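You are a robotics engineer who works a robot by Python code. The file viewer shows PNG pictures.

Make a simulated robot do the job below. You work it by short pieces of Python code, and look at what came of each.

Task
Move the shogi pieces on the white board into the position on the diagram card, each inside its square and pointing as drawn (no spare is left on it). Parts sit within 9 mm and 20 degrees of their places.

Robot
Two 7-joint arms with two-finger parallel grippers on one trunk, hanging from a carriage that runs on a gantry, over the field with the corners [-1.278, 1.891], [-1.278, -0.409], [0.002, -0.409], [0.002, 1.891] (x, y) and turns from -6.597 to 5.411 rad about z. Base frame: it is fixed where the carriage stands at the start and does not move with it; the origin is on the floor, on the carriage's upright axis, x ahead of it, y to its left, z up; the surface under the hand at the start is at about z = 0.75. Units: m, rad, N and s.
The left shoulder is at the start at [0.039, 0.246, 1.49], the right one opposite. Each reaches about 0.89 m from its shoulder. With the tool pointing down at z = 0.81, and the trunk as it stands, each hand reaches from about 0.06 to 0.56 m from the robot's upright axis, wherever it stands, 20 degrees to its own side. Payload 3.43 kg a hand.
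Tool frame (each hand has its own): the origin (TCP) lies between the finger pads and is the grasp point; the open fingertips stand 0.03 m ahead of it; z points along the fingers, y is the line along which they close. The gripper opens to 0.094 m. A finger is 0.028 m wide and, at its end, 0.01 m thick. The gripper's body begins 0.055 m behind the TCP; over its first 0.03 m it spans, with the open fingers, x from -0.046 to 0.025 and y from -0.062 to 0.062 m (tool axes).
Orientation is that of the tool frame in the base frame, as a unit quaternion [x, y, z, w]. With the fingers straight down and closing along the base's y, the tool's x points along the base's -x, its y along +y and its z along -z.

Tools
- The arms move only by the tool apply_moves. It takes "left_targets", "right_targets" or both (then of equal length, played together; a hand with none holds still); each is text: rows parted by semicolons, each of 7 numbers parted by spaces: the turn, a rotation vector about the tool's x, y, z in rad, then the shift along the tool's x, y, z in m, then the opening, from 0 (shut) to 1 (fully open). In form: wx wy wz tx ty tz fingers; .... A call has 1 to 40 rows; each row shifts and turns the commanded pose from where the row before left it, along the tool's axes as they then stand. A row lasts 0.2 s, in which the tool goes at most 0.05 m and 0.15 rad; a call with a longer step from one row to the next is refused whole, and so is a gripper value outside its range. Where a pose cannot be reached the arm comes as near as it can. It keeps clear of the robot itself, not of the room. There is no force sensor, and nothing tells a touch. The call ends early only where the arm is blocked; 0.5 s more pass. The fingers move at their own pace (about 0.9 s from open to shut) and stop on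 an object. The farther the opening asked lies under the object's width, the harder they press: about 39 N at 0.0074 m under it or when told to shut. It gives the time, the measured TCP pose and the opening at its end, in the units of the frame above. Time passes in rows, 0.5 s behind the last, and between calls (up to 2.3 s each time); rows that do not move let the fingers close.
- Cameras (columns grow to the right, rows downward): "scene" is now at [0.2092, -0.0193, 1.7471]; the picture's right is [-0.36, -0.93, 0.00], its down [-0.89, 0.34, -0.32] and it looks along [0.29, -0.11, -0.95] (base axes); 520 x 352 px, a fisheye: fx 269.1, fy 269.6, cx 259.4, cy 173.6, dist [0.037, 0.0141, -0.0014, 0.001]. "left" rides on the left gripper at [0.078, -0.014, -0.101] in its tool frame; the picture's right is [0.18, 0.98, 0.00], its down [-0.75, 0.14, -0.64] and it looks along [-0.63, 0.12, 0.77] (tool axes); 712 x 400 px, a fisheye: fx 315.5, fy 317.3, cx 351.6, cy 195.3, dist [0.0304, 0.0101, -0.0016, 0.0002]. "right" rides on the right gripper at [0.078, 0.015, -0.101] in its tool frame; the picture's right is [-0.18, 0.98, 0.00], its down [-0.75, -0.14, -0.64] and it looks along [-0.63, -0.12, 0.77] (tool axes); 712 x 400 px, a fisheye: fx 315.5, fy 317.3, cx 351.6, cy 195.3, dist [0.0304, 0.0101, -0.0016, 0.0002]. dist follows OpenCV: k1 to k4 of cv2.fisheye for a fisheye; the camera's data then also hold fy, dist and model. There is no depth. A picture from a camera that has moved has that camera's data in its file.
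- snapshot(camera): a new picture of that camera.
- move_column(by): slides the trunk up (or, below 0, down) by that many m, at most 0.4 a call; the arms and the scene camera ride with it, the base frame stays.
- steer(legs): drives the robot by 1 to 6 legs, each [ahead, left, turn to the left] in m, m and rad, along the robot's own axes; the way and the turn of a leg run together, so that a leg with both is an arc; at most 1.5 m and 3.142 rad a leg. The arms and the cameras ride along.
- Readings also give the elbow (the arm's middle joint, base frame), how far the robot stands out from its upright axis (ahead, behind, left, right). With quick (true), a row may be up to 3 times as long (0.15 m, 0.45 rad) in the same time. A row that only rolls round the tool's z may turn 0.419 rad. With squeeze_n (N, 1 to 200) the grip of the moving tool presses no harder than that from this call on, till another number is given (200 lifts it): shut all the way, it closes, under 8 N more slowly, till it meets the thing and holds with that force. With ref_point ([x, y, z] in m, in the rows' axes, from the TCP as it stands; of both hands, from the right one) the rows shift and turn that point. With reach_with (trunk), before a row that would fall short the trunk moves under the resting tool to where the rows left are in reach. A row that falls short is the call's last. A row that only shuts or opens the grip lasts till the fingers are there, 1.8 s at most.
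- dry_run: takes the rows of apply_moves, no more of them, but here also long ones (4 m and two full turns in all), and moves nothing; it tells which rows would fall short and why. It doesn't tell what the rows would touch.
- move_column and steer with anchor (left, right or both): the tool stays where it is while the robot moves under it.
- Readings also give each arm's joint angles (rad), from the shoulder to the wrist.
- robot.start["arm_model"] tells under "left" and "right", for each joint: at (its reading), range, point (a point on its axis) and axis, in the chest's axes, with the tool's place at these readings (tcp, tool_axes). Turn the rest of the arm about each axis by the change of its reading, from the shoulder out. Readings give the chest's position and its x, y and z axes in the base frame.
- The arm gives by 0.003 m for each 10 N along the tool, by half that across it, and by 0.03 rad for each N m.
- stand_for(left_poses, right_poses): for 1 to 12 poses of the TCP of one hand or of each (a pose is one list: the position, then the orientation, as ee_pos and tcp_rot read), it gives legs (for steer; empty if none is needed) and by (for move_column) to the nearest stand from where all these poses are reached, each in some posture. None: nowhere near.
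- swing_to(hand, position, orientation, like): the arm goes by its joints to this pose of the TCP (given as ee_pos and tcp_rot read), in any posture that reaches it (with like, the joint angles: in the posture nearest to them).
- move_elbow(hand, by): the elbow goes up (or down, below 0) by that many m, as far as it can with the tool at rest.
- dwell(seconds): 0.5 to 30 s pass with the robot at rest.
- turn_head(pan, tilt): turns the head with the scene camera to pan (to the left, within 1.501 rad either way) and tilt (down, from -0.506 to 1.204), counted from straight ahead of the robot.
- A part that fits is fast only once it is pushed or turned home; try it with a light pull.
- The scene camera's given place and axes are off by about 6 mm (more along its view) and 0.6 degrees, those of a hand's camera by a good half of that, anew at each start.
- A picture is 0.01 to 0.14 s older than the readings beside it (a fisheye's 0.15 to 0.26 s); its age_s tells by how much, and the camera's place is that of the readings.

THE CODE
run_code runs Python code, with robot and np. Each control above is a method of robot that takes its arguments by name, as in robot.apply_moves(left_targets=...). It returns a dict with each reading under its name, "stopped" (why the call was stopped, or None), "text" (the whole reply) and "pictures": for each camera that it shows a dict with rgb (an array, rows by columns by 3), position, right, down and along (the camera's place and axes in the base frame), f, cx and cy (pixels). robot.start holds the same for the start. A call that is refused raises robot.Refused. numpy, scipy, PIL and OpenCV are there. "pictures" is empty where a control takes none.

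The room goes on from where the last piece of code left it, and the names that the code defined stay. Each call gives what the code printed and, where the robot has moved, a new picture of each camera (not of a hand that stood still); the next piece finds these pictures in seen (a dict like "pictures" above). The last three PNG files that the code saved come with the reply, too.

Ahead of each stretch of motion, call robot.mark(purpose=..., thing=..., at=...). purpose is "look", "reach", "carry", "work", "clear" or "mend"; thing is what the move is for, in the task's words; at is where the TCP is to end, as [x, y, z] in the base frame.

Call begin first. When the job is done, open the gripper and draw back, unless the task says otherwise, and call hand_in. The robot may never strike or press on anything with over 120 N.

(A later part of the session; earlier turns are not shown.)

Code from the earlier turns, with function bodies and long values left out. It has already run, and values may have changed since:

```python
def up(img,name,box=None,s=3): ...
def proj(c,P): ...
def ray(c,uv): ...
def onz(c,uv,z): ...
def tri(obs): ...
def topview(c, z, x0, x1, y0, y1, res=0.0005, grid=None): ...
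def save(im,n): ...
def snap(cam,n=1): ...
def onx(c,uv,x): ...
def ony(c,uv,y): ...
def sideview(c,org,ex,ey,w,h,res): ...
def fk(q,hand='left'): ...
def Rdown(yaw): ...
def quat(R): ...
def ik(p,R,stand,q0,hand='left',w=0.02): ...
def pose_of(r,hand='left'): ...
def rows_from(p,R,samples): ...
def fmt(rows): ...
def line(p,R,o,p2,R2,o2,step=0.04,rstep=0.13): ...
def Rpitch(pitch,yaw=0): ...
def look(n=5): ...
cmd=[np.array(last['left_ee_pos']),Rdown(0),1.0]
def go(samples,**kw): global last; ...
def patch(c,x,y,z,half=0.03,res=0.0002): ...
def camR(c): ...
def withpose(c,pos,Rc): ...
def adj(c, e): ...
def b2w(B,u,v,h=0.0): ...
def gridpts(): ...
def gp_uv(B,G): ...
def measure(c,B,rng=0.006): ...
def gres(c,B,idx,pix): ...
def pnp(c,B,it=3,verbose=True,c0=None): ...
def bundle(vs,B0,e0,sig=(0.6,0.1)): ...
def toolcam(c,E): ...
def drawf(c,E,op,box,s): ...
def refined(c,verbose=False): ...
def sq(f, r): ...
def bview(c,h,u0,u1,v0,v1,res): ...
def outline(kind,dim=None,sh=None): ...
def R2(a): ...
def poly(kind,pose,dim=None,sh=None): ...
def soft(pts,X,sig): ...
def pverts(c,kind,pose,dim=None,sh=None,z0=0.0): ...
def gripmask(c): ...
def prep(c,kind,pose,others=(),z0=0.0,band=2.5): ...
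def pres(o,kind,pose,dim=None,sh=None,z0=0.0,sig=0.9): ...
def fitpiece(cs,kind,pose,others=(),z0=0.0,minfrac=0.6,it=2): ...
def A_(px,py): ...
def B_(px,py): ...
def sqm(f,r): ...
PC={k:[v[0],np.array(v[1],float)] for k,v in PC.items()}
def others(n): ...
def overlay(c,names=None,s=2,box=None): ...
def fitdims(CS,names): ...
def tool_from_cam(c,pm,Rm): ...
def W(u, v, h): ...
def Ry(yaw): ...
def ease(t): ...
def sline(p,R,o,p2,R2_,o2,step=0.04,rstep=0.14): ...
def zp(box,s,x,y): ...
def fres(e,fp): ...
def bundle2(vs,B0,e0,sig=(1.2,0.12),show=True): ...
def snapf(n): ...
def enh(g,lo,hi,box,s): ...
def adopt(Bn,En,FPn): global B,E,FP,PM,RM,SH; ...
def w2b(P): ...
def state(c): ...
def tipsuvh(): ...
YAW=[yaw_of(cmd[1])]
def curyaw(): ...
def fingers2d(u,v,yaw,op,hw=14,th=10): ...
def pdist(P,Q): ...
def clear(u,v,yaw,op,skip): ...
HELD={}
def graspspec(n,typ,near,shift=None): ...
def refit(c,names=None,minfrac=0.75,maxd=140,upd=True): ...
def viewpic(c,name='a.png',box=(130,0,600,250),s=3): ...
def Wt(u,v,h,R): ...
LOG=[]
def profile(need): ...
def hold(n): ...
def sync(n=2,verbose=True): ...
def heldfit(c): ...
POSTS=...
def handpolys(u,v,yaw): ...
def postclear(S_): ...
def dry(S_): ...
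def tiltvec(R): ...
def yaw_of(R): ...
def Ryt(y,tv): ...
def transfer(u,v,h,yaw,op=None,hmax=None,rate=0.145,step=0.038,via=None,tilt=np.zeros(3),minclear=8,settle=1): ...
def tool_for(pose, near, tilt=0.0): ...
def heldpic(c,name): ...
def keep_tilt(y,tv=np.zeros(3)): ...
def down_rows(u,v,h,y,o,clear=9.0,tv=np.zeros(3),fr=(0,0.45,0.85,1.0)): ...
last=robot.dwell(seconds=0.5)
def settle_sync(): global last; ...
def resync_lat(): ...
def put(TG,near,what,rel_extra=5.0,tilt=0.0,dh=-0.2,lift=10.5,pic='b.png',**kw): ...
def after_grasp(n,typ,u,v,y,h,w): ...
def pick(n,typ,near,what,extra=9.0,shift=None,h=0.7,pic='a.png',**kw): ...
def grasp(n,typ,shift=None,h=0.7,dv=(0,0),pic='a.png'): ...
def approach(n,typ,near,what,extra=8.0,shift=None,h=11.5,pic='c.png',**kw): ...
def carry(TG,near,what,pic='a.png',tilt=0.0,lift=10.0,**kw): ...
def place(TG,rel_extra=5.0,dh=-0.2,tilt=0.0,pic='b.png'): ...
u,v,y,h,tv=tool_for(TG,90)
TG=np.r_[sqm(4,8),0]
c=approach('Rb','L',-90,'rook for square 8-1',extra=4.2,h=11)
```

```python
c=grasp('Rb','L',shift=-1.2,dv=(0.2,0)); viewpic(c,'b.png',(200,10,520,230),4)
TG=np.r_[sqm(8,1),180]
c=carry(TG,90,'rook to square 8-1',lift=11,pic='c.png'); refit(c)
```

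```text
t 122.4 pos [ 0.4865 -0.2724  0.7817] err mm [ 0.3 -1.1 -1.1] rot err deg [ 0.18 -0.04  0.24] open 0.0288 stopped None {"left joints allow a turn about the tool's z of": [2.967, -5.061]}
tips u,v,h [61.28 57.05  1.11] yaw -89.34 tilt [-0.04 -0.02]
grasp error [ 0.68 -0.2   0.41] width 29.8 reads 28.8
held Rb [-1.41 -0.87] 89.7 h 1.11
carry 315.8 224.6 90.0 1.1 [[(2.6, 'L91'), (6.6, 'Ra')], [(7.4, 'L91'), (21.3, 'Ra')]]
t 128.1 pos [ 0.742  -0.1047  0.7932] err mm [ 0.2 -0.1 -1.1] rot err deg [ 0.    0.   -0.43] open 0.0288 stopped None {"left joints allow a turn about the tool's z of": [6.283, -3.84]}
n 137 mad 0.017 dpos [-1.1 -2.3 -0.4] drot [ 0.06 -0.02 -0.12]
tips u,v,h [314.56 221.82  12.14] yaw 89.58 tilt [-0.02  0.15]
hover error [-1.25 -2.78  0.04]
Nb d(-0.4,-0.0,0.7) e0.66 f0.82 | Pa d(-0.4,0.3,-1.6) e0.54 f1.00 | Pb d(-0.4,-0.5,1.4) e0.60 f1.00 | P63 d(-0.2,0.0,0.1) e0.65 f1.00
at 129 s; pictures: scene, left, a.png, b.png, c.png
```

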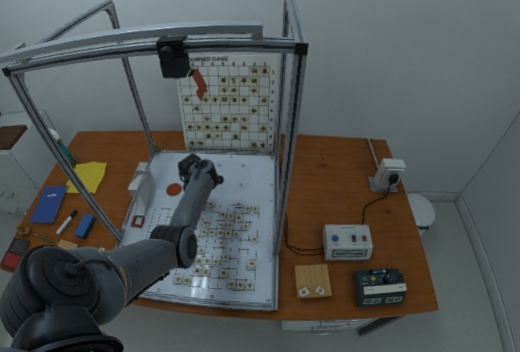

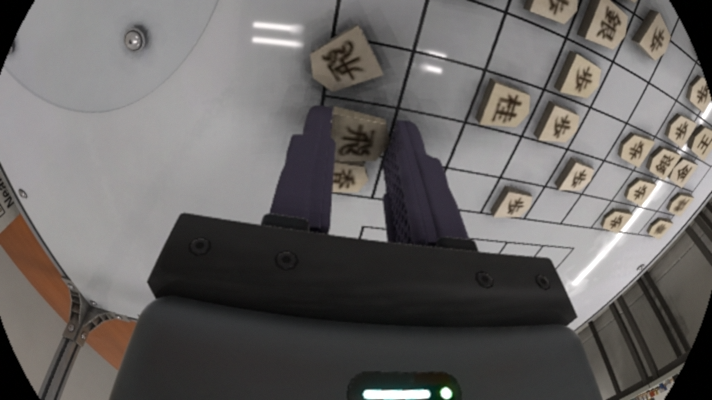

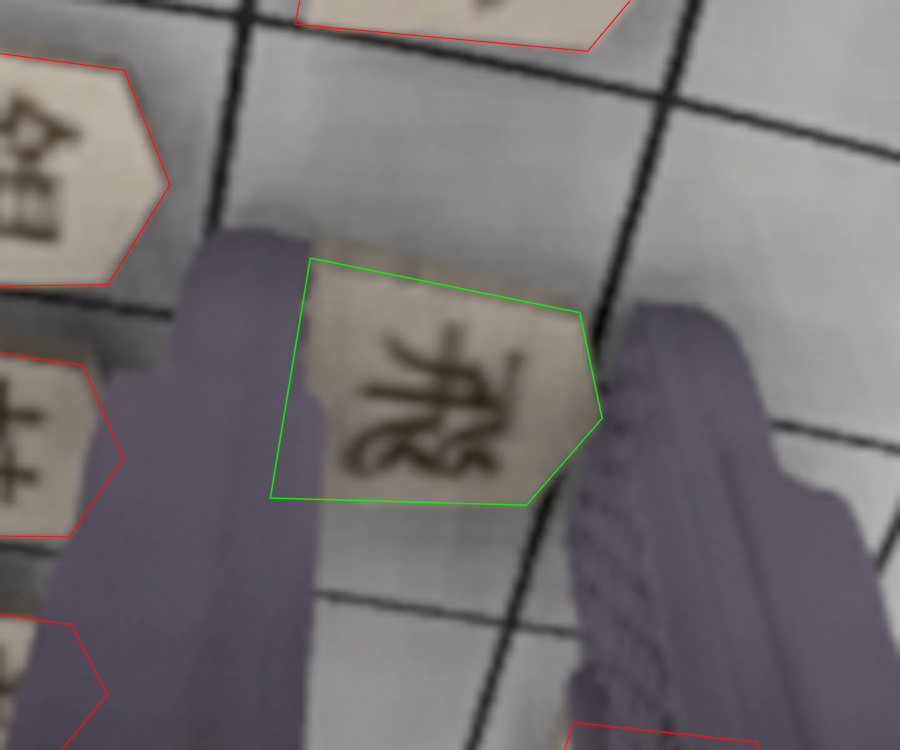

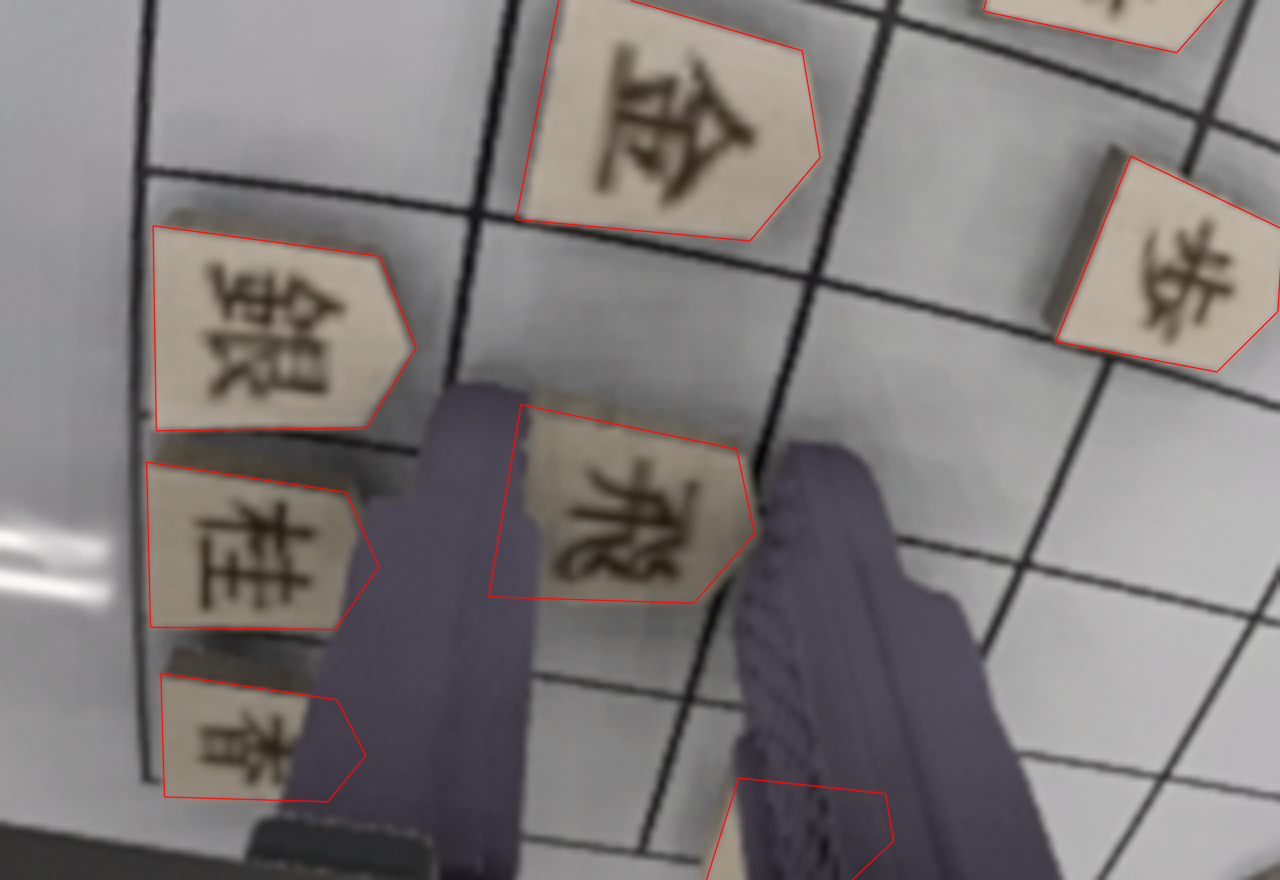

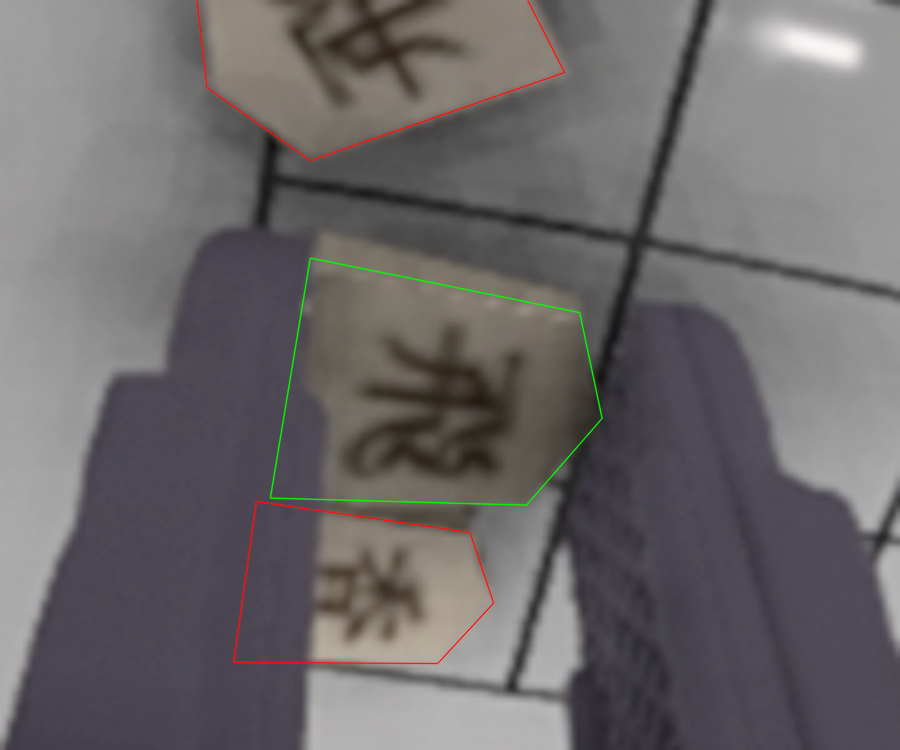

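```python
TG=np.r_[sqm(8,1)+[0,-0.6],180]
c=place(TG,4.5)
c=approach('G32','L',90,'gold on 3-2',extra=5.5,shift=0.3,h=11)
refit(c,['G32','K42','P43','P23','N21','Sc'],0.4,upd=False)
```

```text
place Rb 315.8 224.0 90.0 open 34.3 [[(3.2, 'L91'), (6.4, 'Ra')], [(10.2, 'L91'), (22.4, 'Ra')]]
t 130.2 pos [ 0.7435 -0.1031  0.7827] err mm [ 1.7  2.1 -0.4] rot err deg [-0.07  0.06  0.06] open 0.035 stopped None {"left joints allow a turn about the tool's z of": [6.283, -3.665]}
tips u,v,h [316.08 223.51   0.99] yaw 90.12 tilt [-0.03  0.17]
place error [ 0.27 -0.49  0.  ]
Rb now [316.1 222.1 180.1]
approach G32 272.3 72.3 92.0 open 34.4 [[(2.5, 'K42'), (9.5, 'N21')], [(2.3, 'P23'), (5.7, 'P43')]]
t 132.5 pos [ 0.7    -0.2547  0.7921] err mm [ 2.1  2.  -1. ] rot err deg [ 0.24  0.25 -0.07] open 0.035 stopped None {"left joints allow a turn about the tool's z of": [6.283, -3.491]}
n 159 mad 0.02 dpos [-2.1 -0.1  0.6] drot [ 0.06 -0.04 -0.03]
tips u,v,h [272.43  74.2   11.38] yaw 91.87 tilt [-0.24  0.27]
hover error [0.17 1.88 0.38]

Sc d(-0.0,0.3,-1.6) e0.61 f1.00 | N21 d(-0.4,-0.1,2.1) e0.60 f0.78 | P34 d(-0.1,0.0,-0.1) e0.61 f0.88 | Pd d(-0.3,0.0,-0.1) e0.59 f0.76 | Pe d(-0.0,-0.1,-0.0) e0.60 f0.95
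Sc d(-0.0,0.3,-1.6) e0.61 f1.00 | N21 d(-0.4,-0.1,2.1) e0.60 f0.78 | K42 d(-0.8,1.1,0.5) e0.74 f0.46 | P23 d(-0.2,0.0,0.3) e0.57 f0.51
at 133 s; pictures: scene, left, b.png, c.png
```

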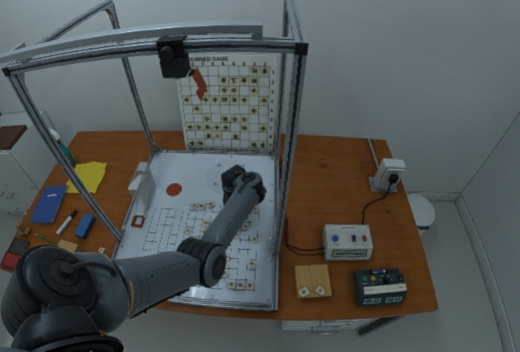

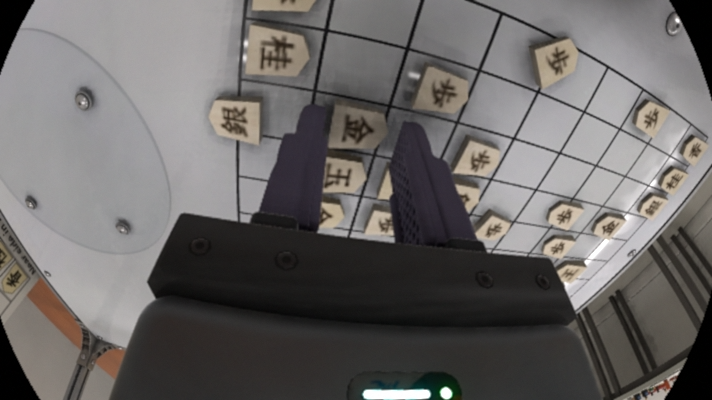

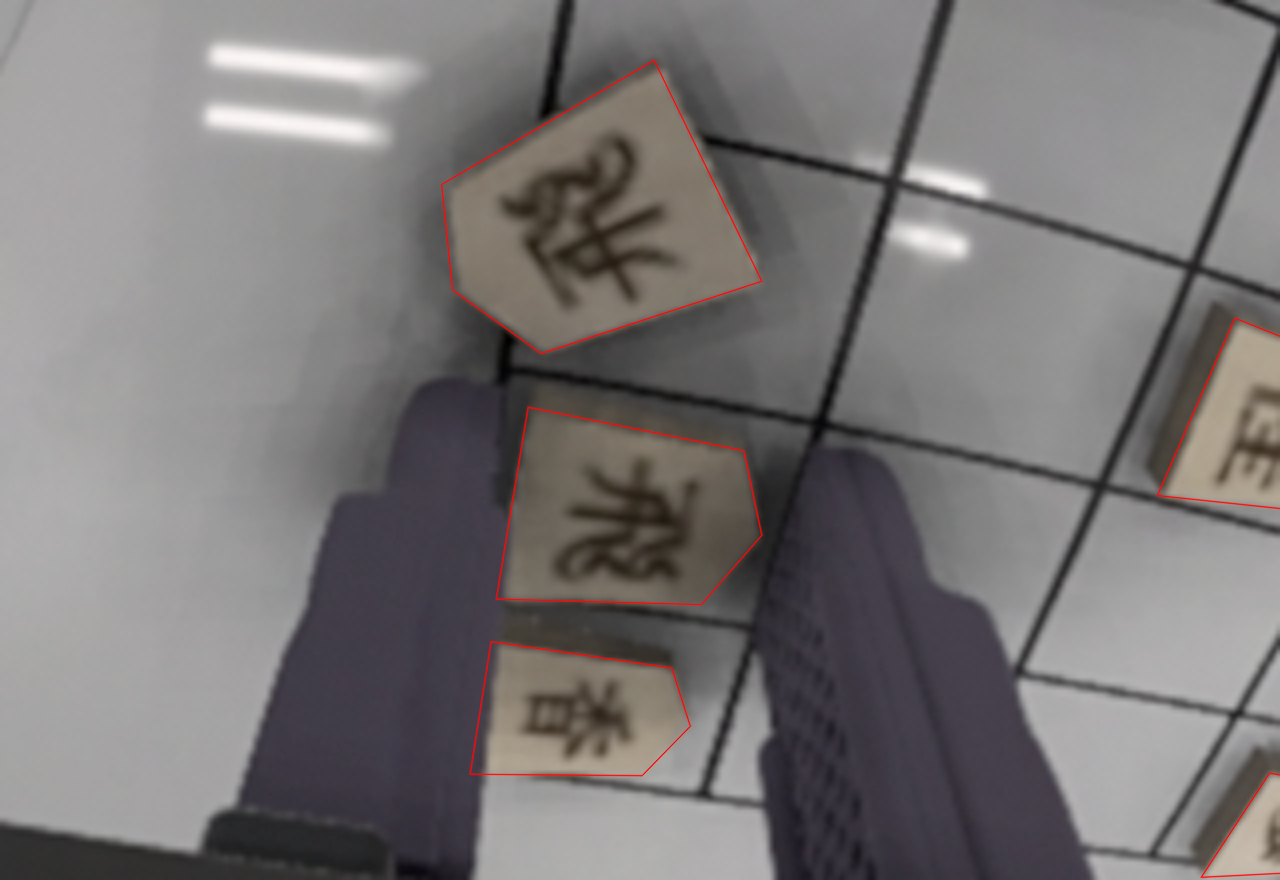

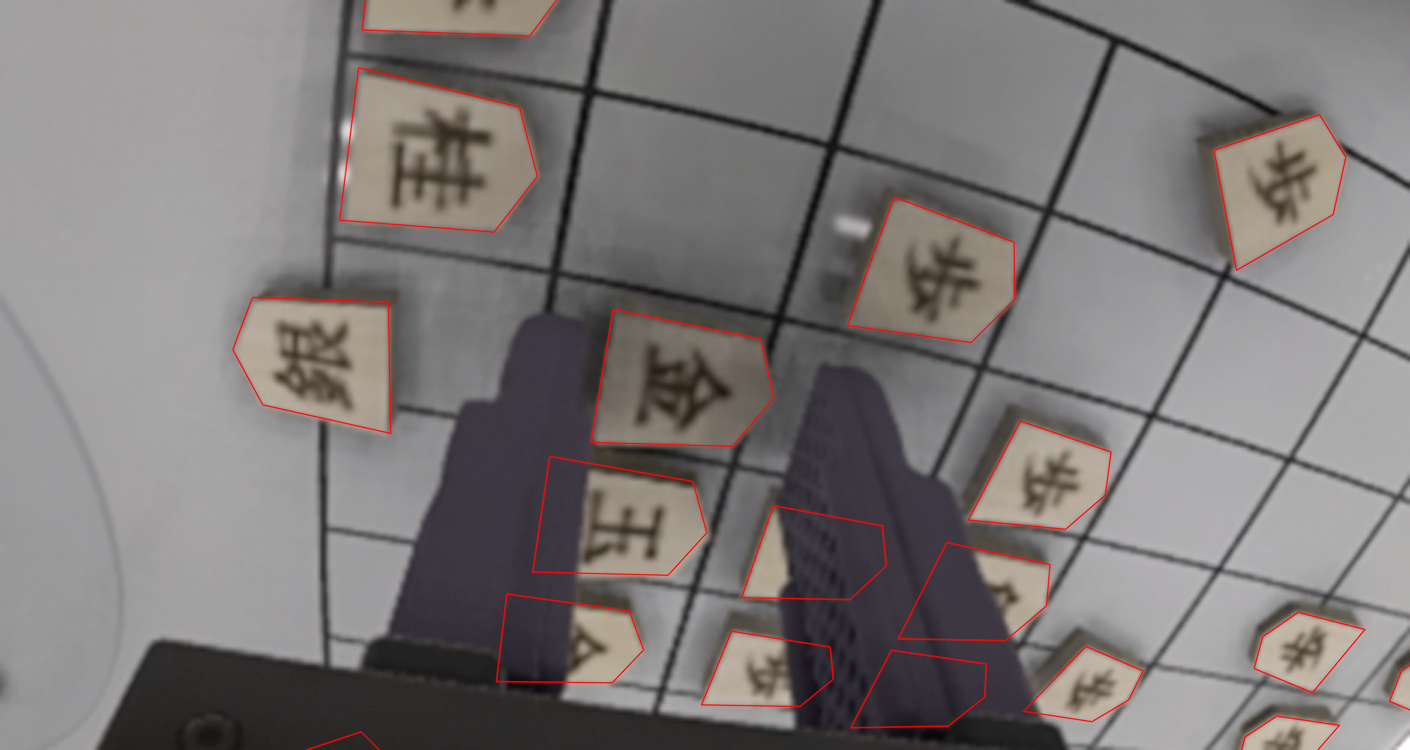

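```python
c=grasp('G32','L',shift=0.2)
TG=np.r_[sqm(3,2)+[0,-0.8],180]
u,v,y,h,tv=tool_for(TG,90); print(u,v,y,h,clear(u,v,y,28,'G32'),clear(u,v,y,33,'G32'))
t=tipsuvh(); y0=curyaw(); tv0=tiltvec(cmd[1]); S_=[]
for f,dh in ((0.05,1.5),(0.55,2.0),(1,1.2),(1,-0.2)):
    R=Ryt(y0+(y-y0)*f,tv0); S_.append((Wt(t[0]+(u-t[0])*f,t[1]+(v-t[1])*f,h+dh,R),R,0.0))
S_.append((S_[-1][0],S_[-1][1],(HELD['w']+5)/94))
robot.mark(purpose="carry",thing="gold back into square 3-2",at=W(u,v,h).tolist())
go(S_); YAW[0]=y; c=resync_lat(); t=tipsuvh(); PC['G32'][1]=np.r_[TG[:2]+t[:2]-[u,v],180+curyaw()-y]; print(PC['G32']); viewpic(c,'b.png',(200,10,520,230),4)
PC['Sc'][1]+=[0,0.3,-1.2]; PC['N21'][1]+=[-0.3,0,1.5]
c=pick('Sc','L',90,'silver for square 2-2',extra=8.6,pic='c.png',hmax=18)
```

```text
t 135.4 pos [ 0.699  -0.257   0.7817] err mm [ 1.  -0.2 -1.1] rot err deg [-0.1  -0.4   0.25] open 0.028 stopped None {"left joints allow a turn about the tool's z of": [6.283, -3.491]}
tips u,v,h [272.25  71.93  -0.31] yaw 92.33 tilt [0.15 0.28]
grasp error [-0.   -0.48 -1.01] width 28.9 reads 28.0
held G32 [ 0.68 -0.02] 89.7 h -0.31
278.6517603317232 72.90907021460296 90.0 -0.31483682744715136 [[(2.6, 'K42'), (7.0, 'N21')], [(3.9, 'P23'), (4.4, 'K42')]] [[(2.6, 'K42'), (6.2, 'N21')], [(3.7, 'P23'), (4.5, 'P43')]]
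t 136.9 pos [ 0.7043 -0.2562  0.7807] err mm [ 0.1  0.1 -0.9] rot err deg [-0.03  0.23 -0.51] open 0.0342 stopped None {"left joints allow a turn about the tool's z of": [6.283, -3.491]}
tips u,v,h [278.77  72.76  -0.46] yaw 89.6 tilt [0.1  0.27]
['G', array([278.77419218,  73.44693891, 179.59721599])]
pick Sc 335.5 79.6 93.2 open 37.3 [[(25.4, 'N21'), (40.6, 'L11')], [(11.4, 'N21'), (13.2, 'G32')]]
t 140.6 pos [ 0.7625 -0.2498  0.7819] err mm [ 1.3 -0.2 -0.9] rot err deg [-0.25  0.24  0.11] open 0.0275 stopped None {"left joints allow a turn about the tool's z of": [5.76, -1.92]}
tips u,v,h [335.26  78.93   0.45] yaw 93.33 tilt [-0.13 -0.11]
grasp error [-0.29 -0.63 -0.25] width 28.7 reads 27.5
held Sc [ 0.61 -0.33] -90.1 h 0.45
at 141 s; pictures: scene, left, a.png, b.png, c.png
```

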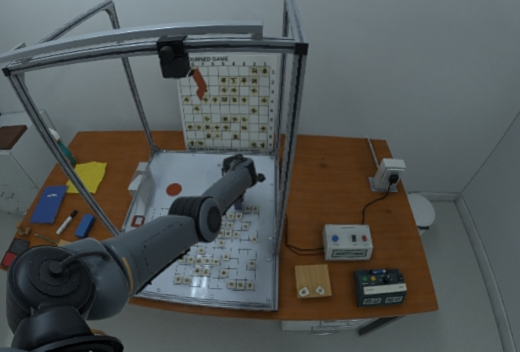

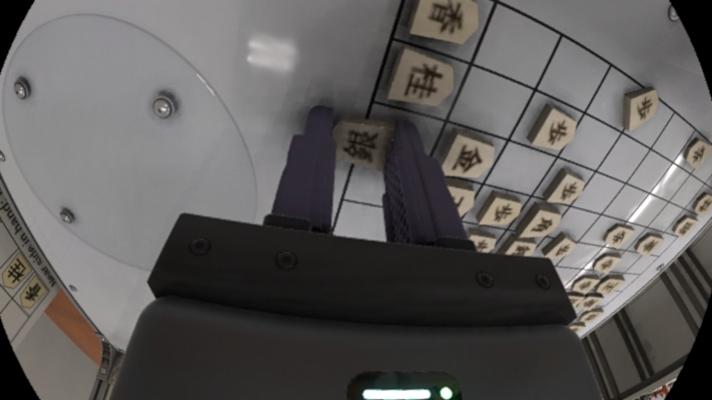

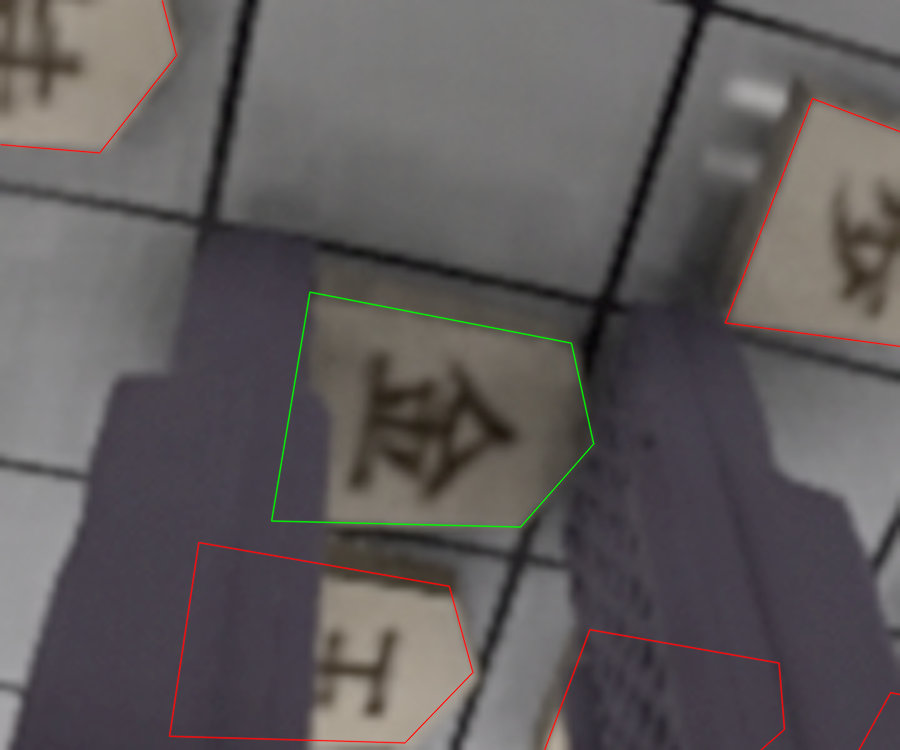

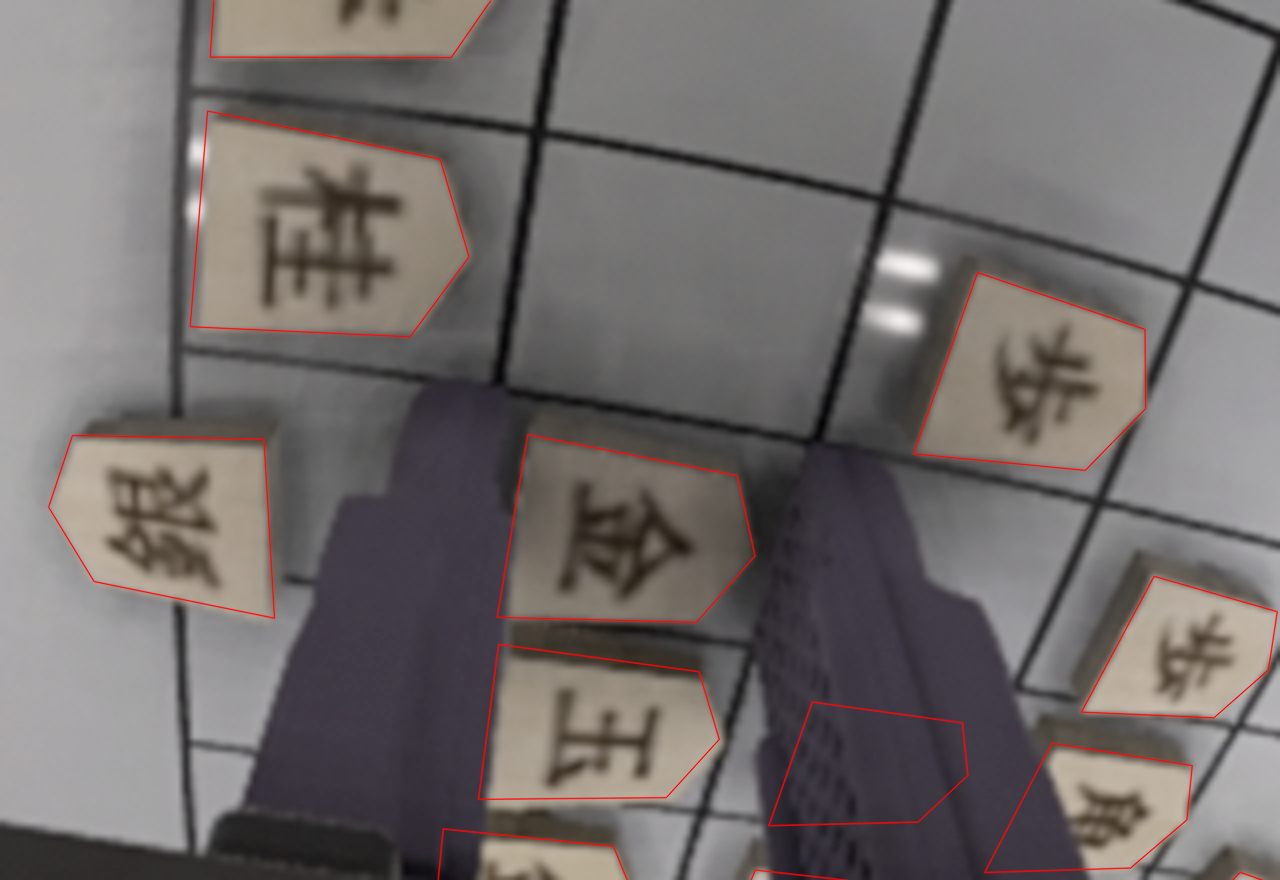

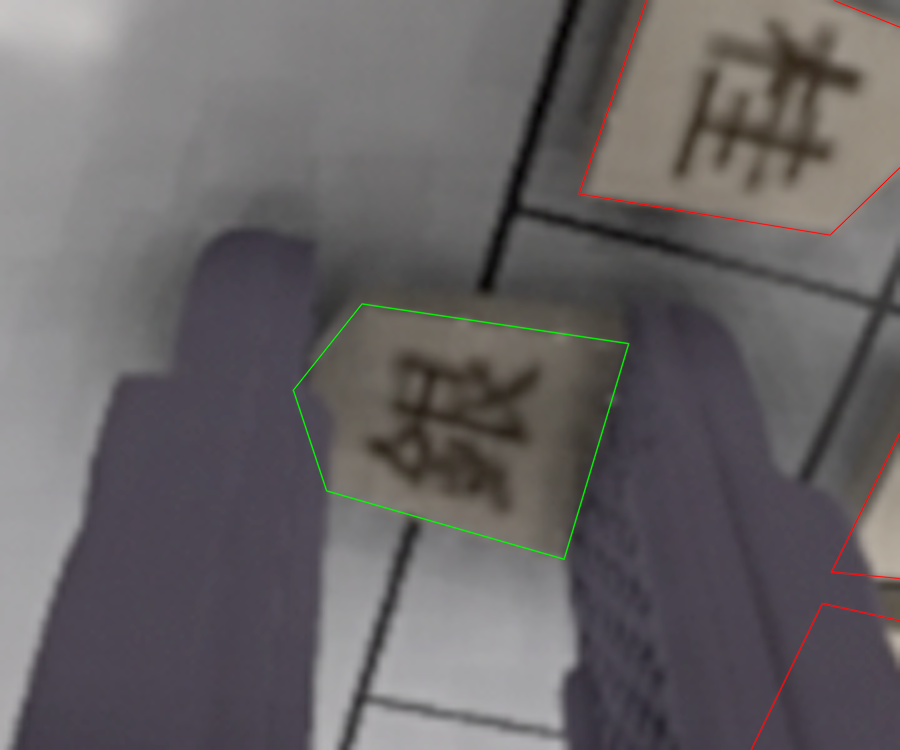

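```python
TG=np.r_[sqm(2,2)+[-0.7,-0.6],180]
c=carry(TG,-90,'silver to square 2-2',tilt=6,lift=10.5); refit(c,['G32','P23','N21'],0.35,upd=False); viewpic(c,'c.png')
```

```text
carry 277.8 44.6 -90.0 2.0 [[(3.3, 'P23'), (6.4, 'G32')], [(0.3, 'N21'), (2.4, 'G32')]]
post clearance 59.7
t 146.4 pos [ 0.7006 -0.2816  0.7923] err mm [ 0.4  2.8 -2.1] rot err deg [-0.17  0.17  0.05] open 0.0275 stopped None {"left joints allow a turn about the tool's z of": [3.665, -6.283]}
n 99 mad 0.017 dpos [0.8 0.4 0.4] drot [-0.02  0.13 -0.12]
tips u,v,h [276.98  45.53  13.1 ] yaw -89.8 tilt [ 5.86 -0.24]
hover error [-0.84  0.89  0.65]
N21 d(0.1,-0.4,0.5) e0.56 f0.49 | G32 d(-0.0,-0.2,-0.1) e0.68 f0.64 | P23 d(-0.2,0.1,0.3) e0.61 f0.44
at 147 s; pictures: scene, left, a.png, c.png
```

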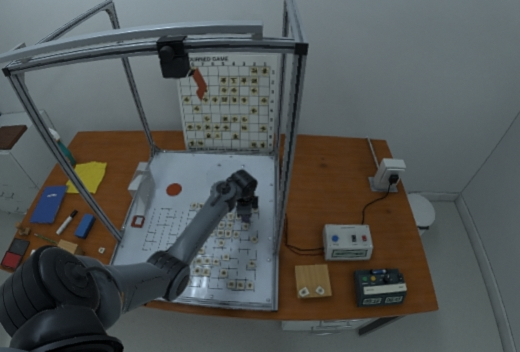

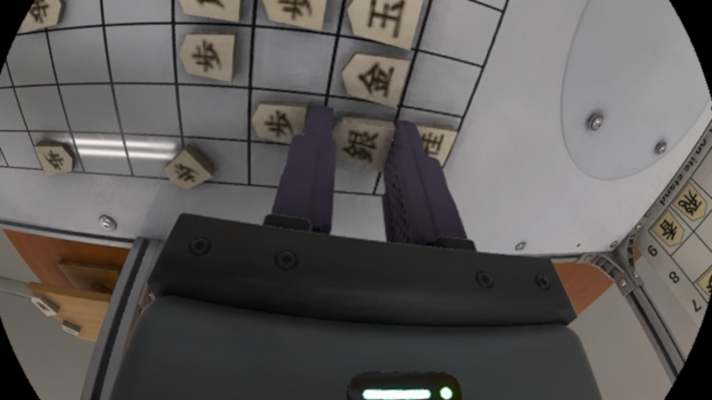

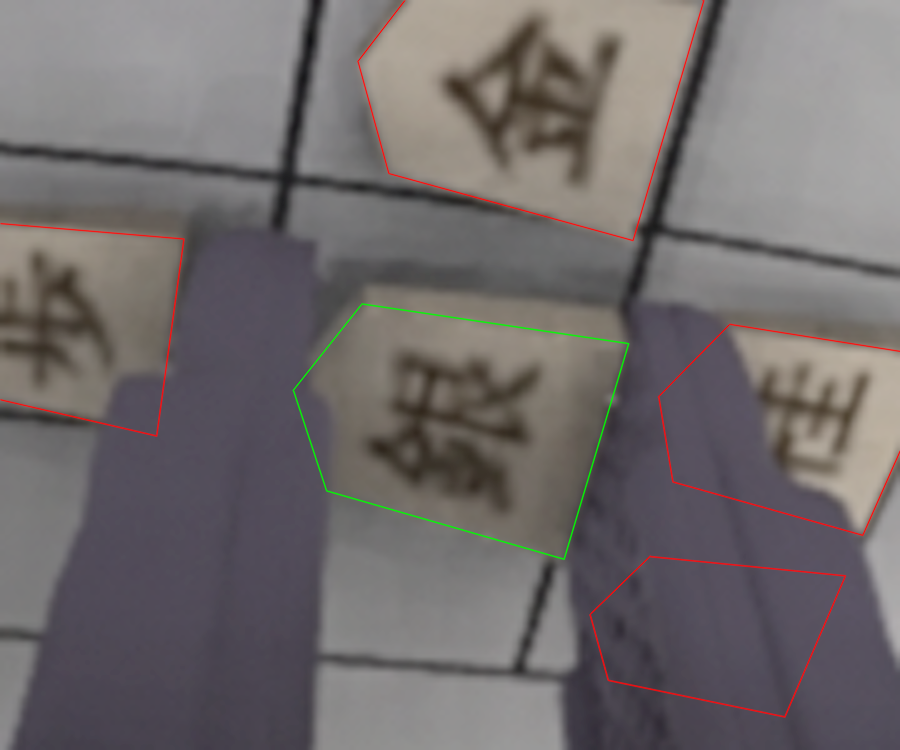

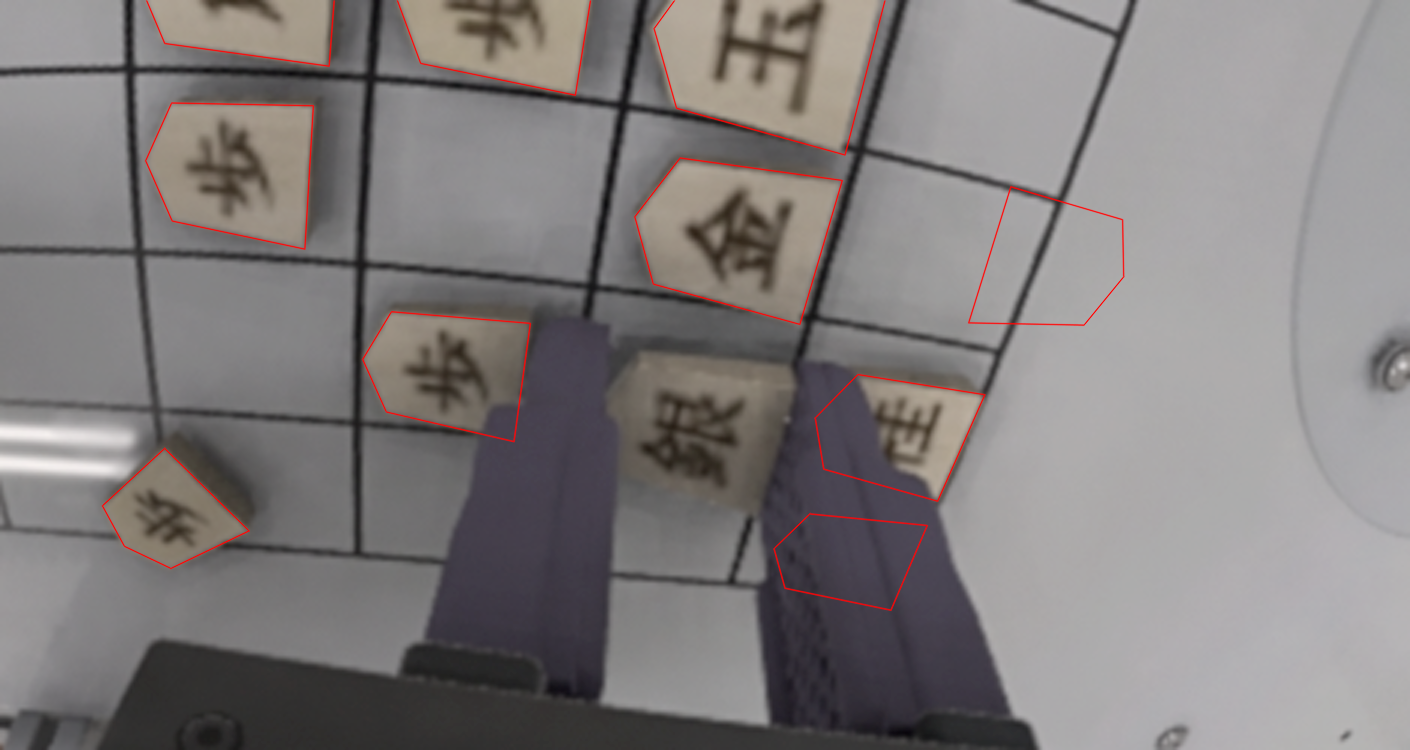

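```python
c=place(TG,3.0,dh=0.2,tilt=6)
for typ,near in (('L',-50),('S',-140)):
    u,v,y,w=graspspec('Pe',typ,near); T=sqm(1,4)
    y2=y-40.5
    print(typ,round(y,1),[round(min(pdist(H,POSTS[0]) for H in handpolys(a,b,yy)),1) for a,b,yy in ((u,v,y),((u+T[0])/2,(v+T[1])/2,y-20),(T[0],T[1],y2))],clear(u,v,y,w+8,'Pe'),clear(T[0],T[1],y2,w+5,'Pe'))
```

```text
place Sc 277.8 44.6 -90.0 open 31.7 [[(1.2, 'P23'), (8.3, 'G32')], [(-1.8, 'N21'), (2.4, 'G32')]]
t 148.3 pos [ 0.7011 -0.2826  0.7847] err mm [0.8 1.7 0.6] rot err deg [-0.01 -0.05 -0.19] open 0.0316 stopped None {"left joints allow a turn about the tool's z of": [4.363, -6.283]}
tips u,v,h [278.1   45.25   2.73] yaw -90.25 tilt [ 5.82 -0.31]
place error [ 0.28  0.61 -0.  ]
Sc now [278.2  44.6 179.8]
L -49.9 [np.float64(5.7), np.float64(3.7), np.float64(25.2)] [[(47.6, 'P17'), (60.5, 'P34')], [(21.7, 'P23'), (28.3, 'P34')]] [[(38.1, 'P34'), (38.8, 'P23')], [(6.4, 'P23'), (35.5, 'P34')]]
S -139.9 [np.float64(24.7), np.float64(18.6), np.float64(9.2)] [[(28.1, 'P34'), (36.8, 'P23')], [(31.9, 'P23'), (55.6, 'P34')]] [[(7.9, 'P23'), (26.0, 'P34')], [(34.8, 'P23'), (59.6, 'Sc')]]
at 148 s; pictures: scene, left, b.png
```

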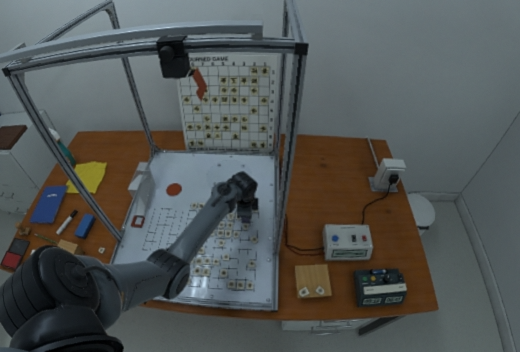

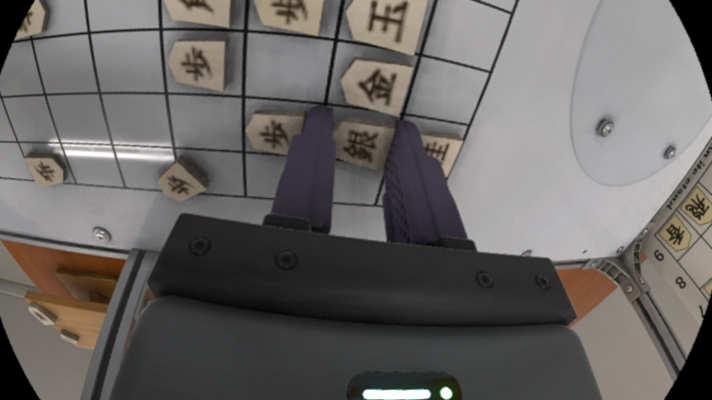

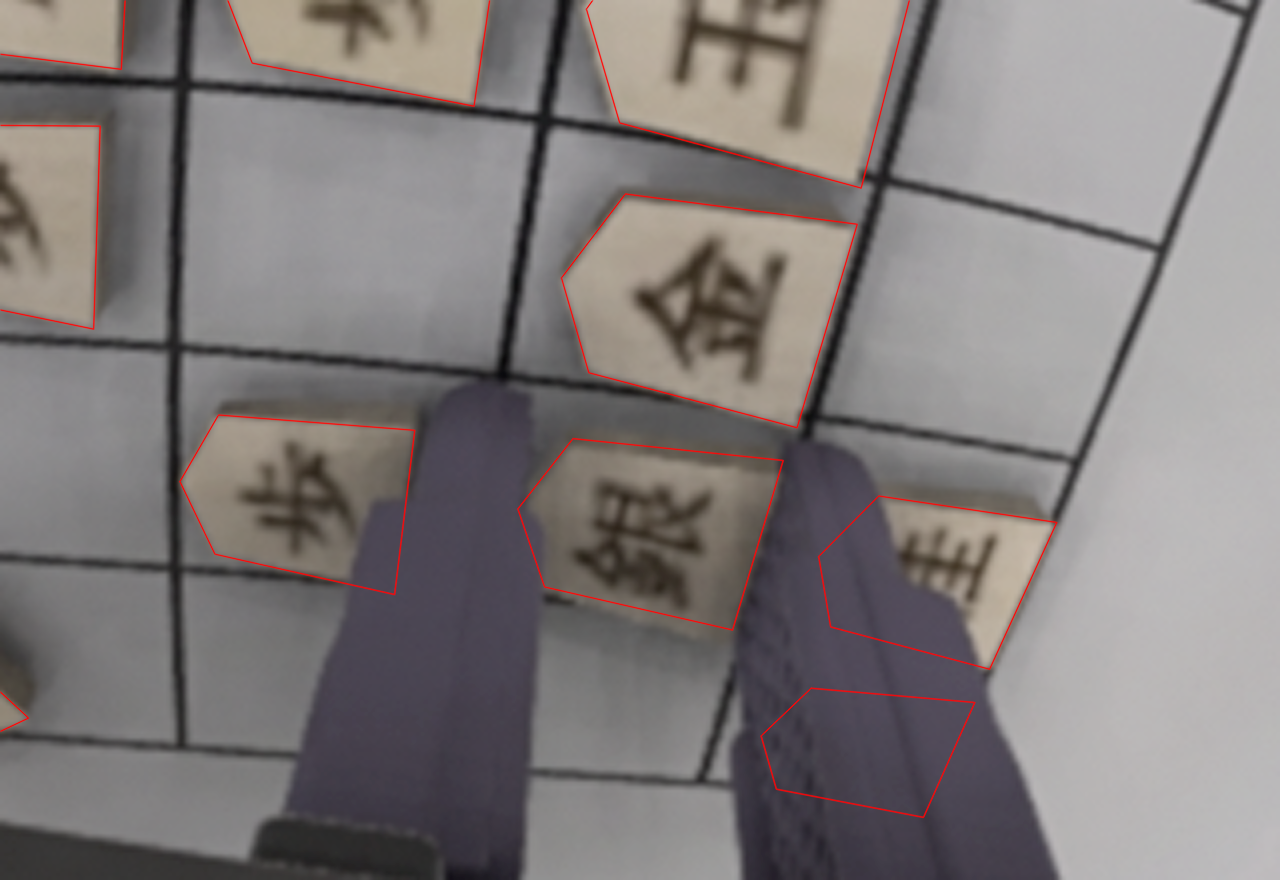

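```python
c=approach('Pe','S',-140,'pawn for square 1-4',extra=9.5,via=(250,40))
refit(c,['Sc','N21','P23','L11'],0.35,upd=False)
print(last['left_joint angles'],last['left_elbow'])
```

```text
approach Pe 188.6 11.6 -139.9 open 31.5 [[(27.6, 'P34'), (37.0, 'P23')], [(31.9, 'P23'), (56.1, 'P34')]]
post clearance 24.7
t 151.0 pos [ 0.6161 -0.3173  0.7915] err mm [ 2.  -0.  -2.1] rot err deg [ 0.55 -0.17 -0.09] open 0.0316 stopped None {"left joints allow a turn about the tool's z of": [2.793, -6.283]}
n 137 mad 0.023 dpos [ 0.8  0.5 -0.1] drot [ 0.05 -0.04 -0.04]
tips u,v,h [190.05  12.    10.98] yaw -139.84 tilt [-0.02  0.51]
hover error [ 1.45  0.45 -0.52]
Pe d(0.1,-0.0,0.8) e0.33 f0.42
P23 d(0.1,0.1,0.1) e0.66 f0.80 | P34 d(0.0,0.1,0.0) e0.64 f0.80 | Pf d(0.2,-0.0,0.1) e0.66 f1.00
L11 d(-0.1,0.1,0.1) e0.81 f0.40 | P23 d(0.1,0.1,0.1) e0.66 f0.80
[0.253, 0.15, 0.496, 1.276, -0.827, -1.571, -1.243] [0.3241, -0.1426, 1.0143]
at 151 s; pictures: scene, left, c.png
```

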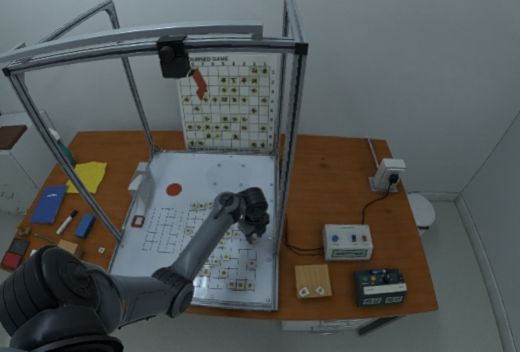

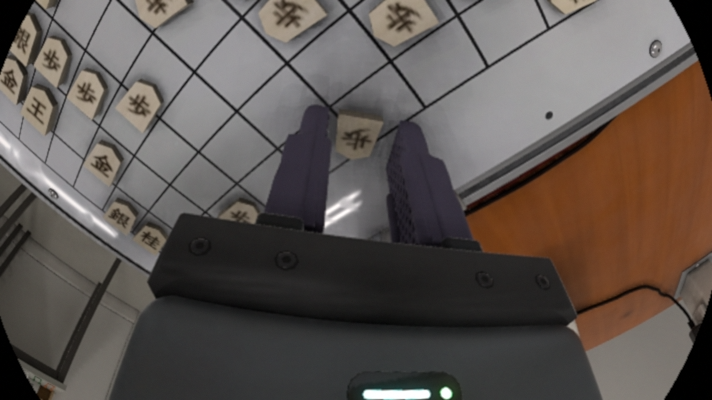

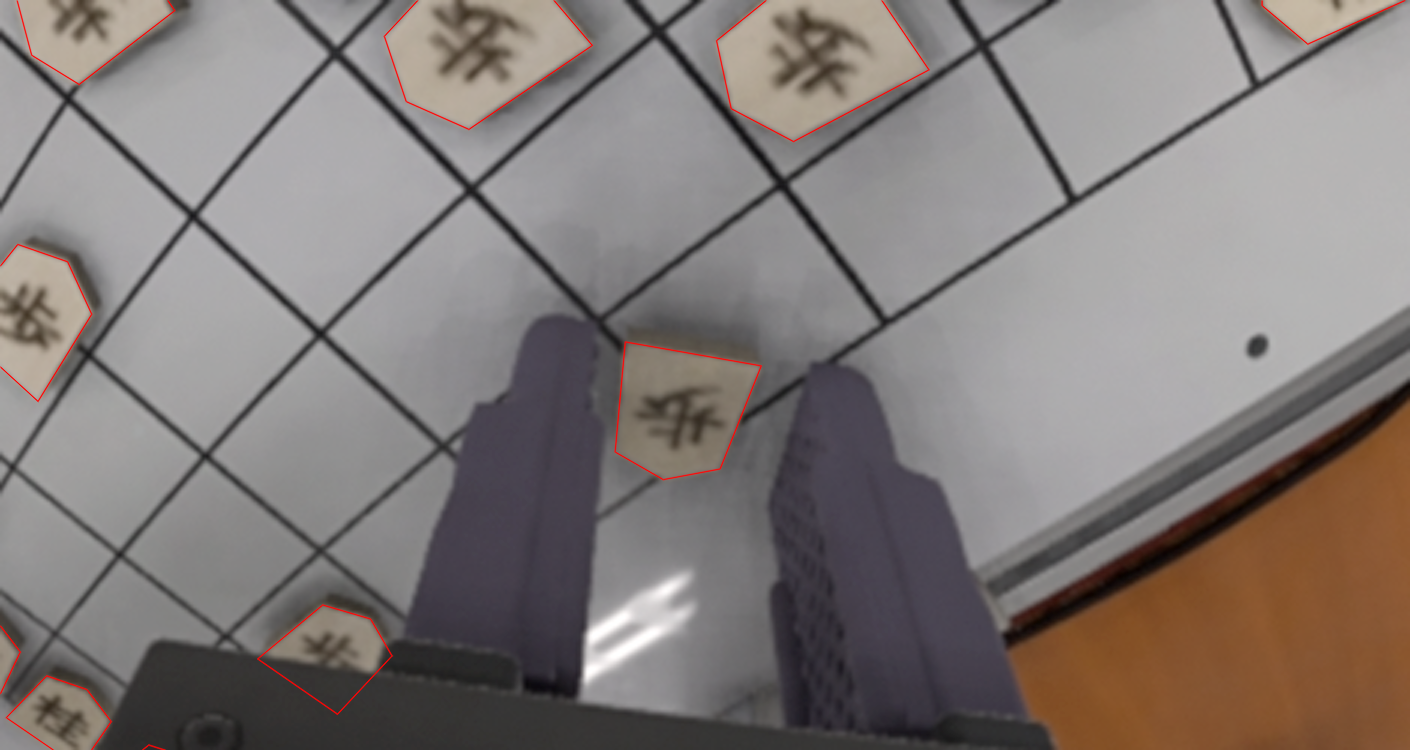

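```python
c=grasp('Pe','S',h=0.9)
TG=np.r_[sqm(1,4)+[0,0.7],180]
c=put(TG,-180,'pawn to square 1-4',rel_extra=5,hmax=14)
refit(c,['Sc','N21','P23','L11'],0.35,upd=False)
c=approach('Pf','L',-90,'pawn for square 2-5',extra=8,via=(180,75))
```

```text
t 153.8 pos [ 0.6152 -0.3172  0.7815] err mm [ 1.1  0.4 -1.5] rot err deg [-0.37 -0.09  0.02] open 0.021 stopped None {"left joints allow a turn about the tool's z of": [2.967, -6.283]}
tips u,v,h [188.43  12.14   1.33] yaw -139.84 tilt [0.02 0.09]
grasp error [-0.17  0.59  0.43] width 22.0 reads 21.0
held Pe [3.25 0.55] -0.1 h 1.33
put Pe 207.6 15.6 -179.9 open 27.0 [[(4.8, 'P23'), (25.3, 'P34')], [(33.7, 'P23'), (56.2, 'Sc')]]
post clearance 9.5
t 156.9 pos [ 0.633  -0.3133  0.782 ] err mm [-0.1  0.  -1.3] rot err deg [-0.   -0.34 -0.03] open 0.0272 stopped None {"left joints allow a turn about the tool's z of": [2.094, -6.283]}
tips u,v,h [207.64  15.3    1.32] yaw -179.86 tilt [0.27 0.16]
place error [ 0.04 -0.28  0.  ]
Pe now [204.4  15.3 180.1]
P23 d(0.3,-0.0,0.2) e0.38 f0.55
approach Pf 114.2 102.0 -91.5 open 34.3 [[(6.7, 'P57'), (16.5, 'Ga')], [(13.0, 'Pd'), (29.7, 'P57')]]
post clearance 9.1
t 160.4 pos [ 0.5414 -0.2269  0.7924] err mm [ 1.5 -0.3 -1.2] rot err deg [-0.24  0.08 -0.02] open 0.0342 stopped None {"left joints allow a turn about the tool's z of": [2.793, -5.236]}
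n 166 mad 0.019 dpos [ 0.9  0.3 -0.2] drot [-0.05  0.04 -0.1 ]
tips u,v,h [114.82 101.37  11.08] yaw -91.62 tilt [-0.14 -0.25]
hover error [ 0.61 -0.67 -0.42]
Pf d(0.0,0.1,-0.2) e0.47 f0.58
P63 d(-0.2,0.1,0.3) e0.60 f1.00 | P53 d(-0.1,0.2,-0.2) e0.65 f0.94 | P43 d(-0.1,0.1,-0.1) e0.64 f0.89 | P23 d(0.0,0.1,-0.2) e0.66 f0.99 | P34 d(0.0,0.1,0.2) e0.74 f0.97 | Se d(0.4,0.1,-0.4) e0.58 f0.88 | Pd d(-0.3,0.3,-0.4) e0.60 f1.00 | P57 d(-0.1,0.0,-0.3) e0.52 f1.00 | N29 d(-0.4,-0.3,-0.4) e0.65 f0.81 | Bi d(0.8,-0.5,-0.6) e0.65 f0.85
at 161 s; pictures: scene, left, a.png, b.png, c.png
```

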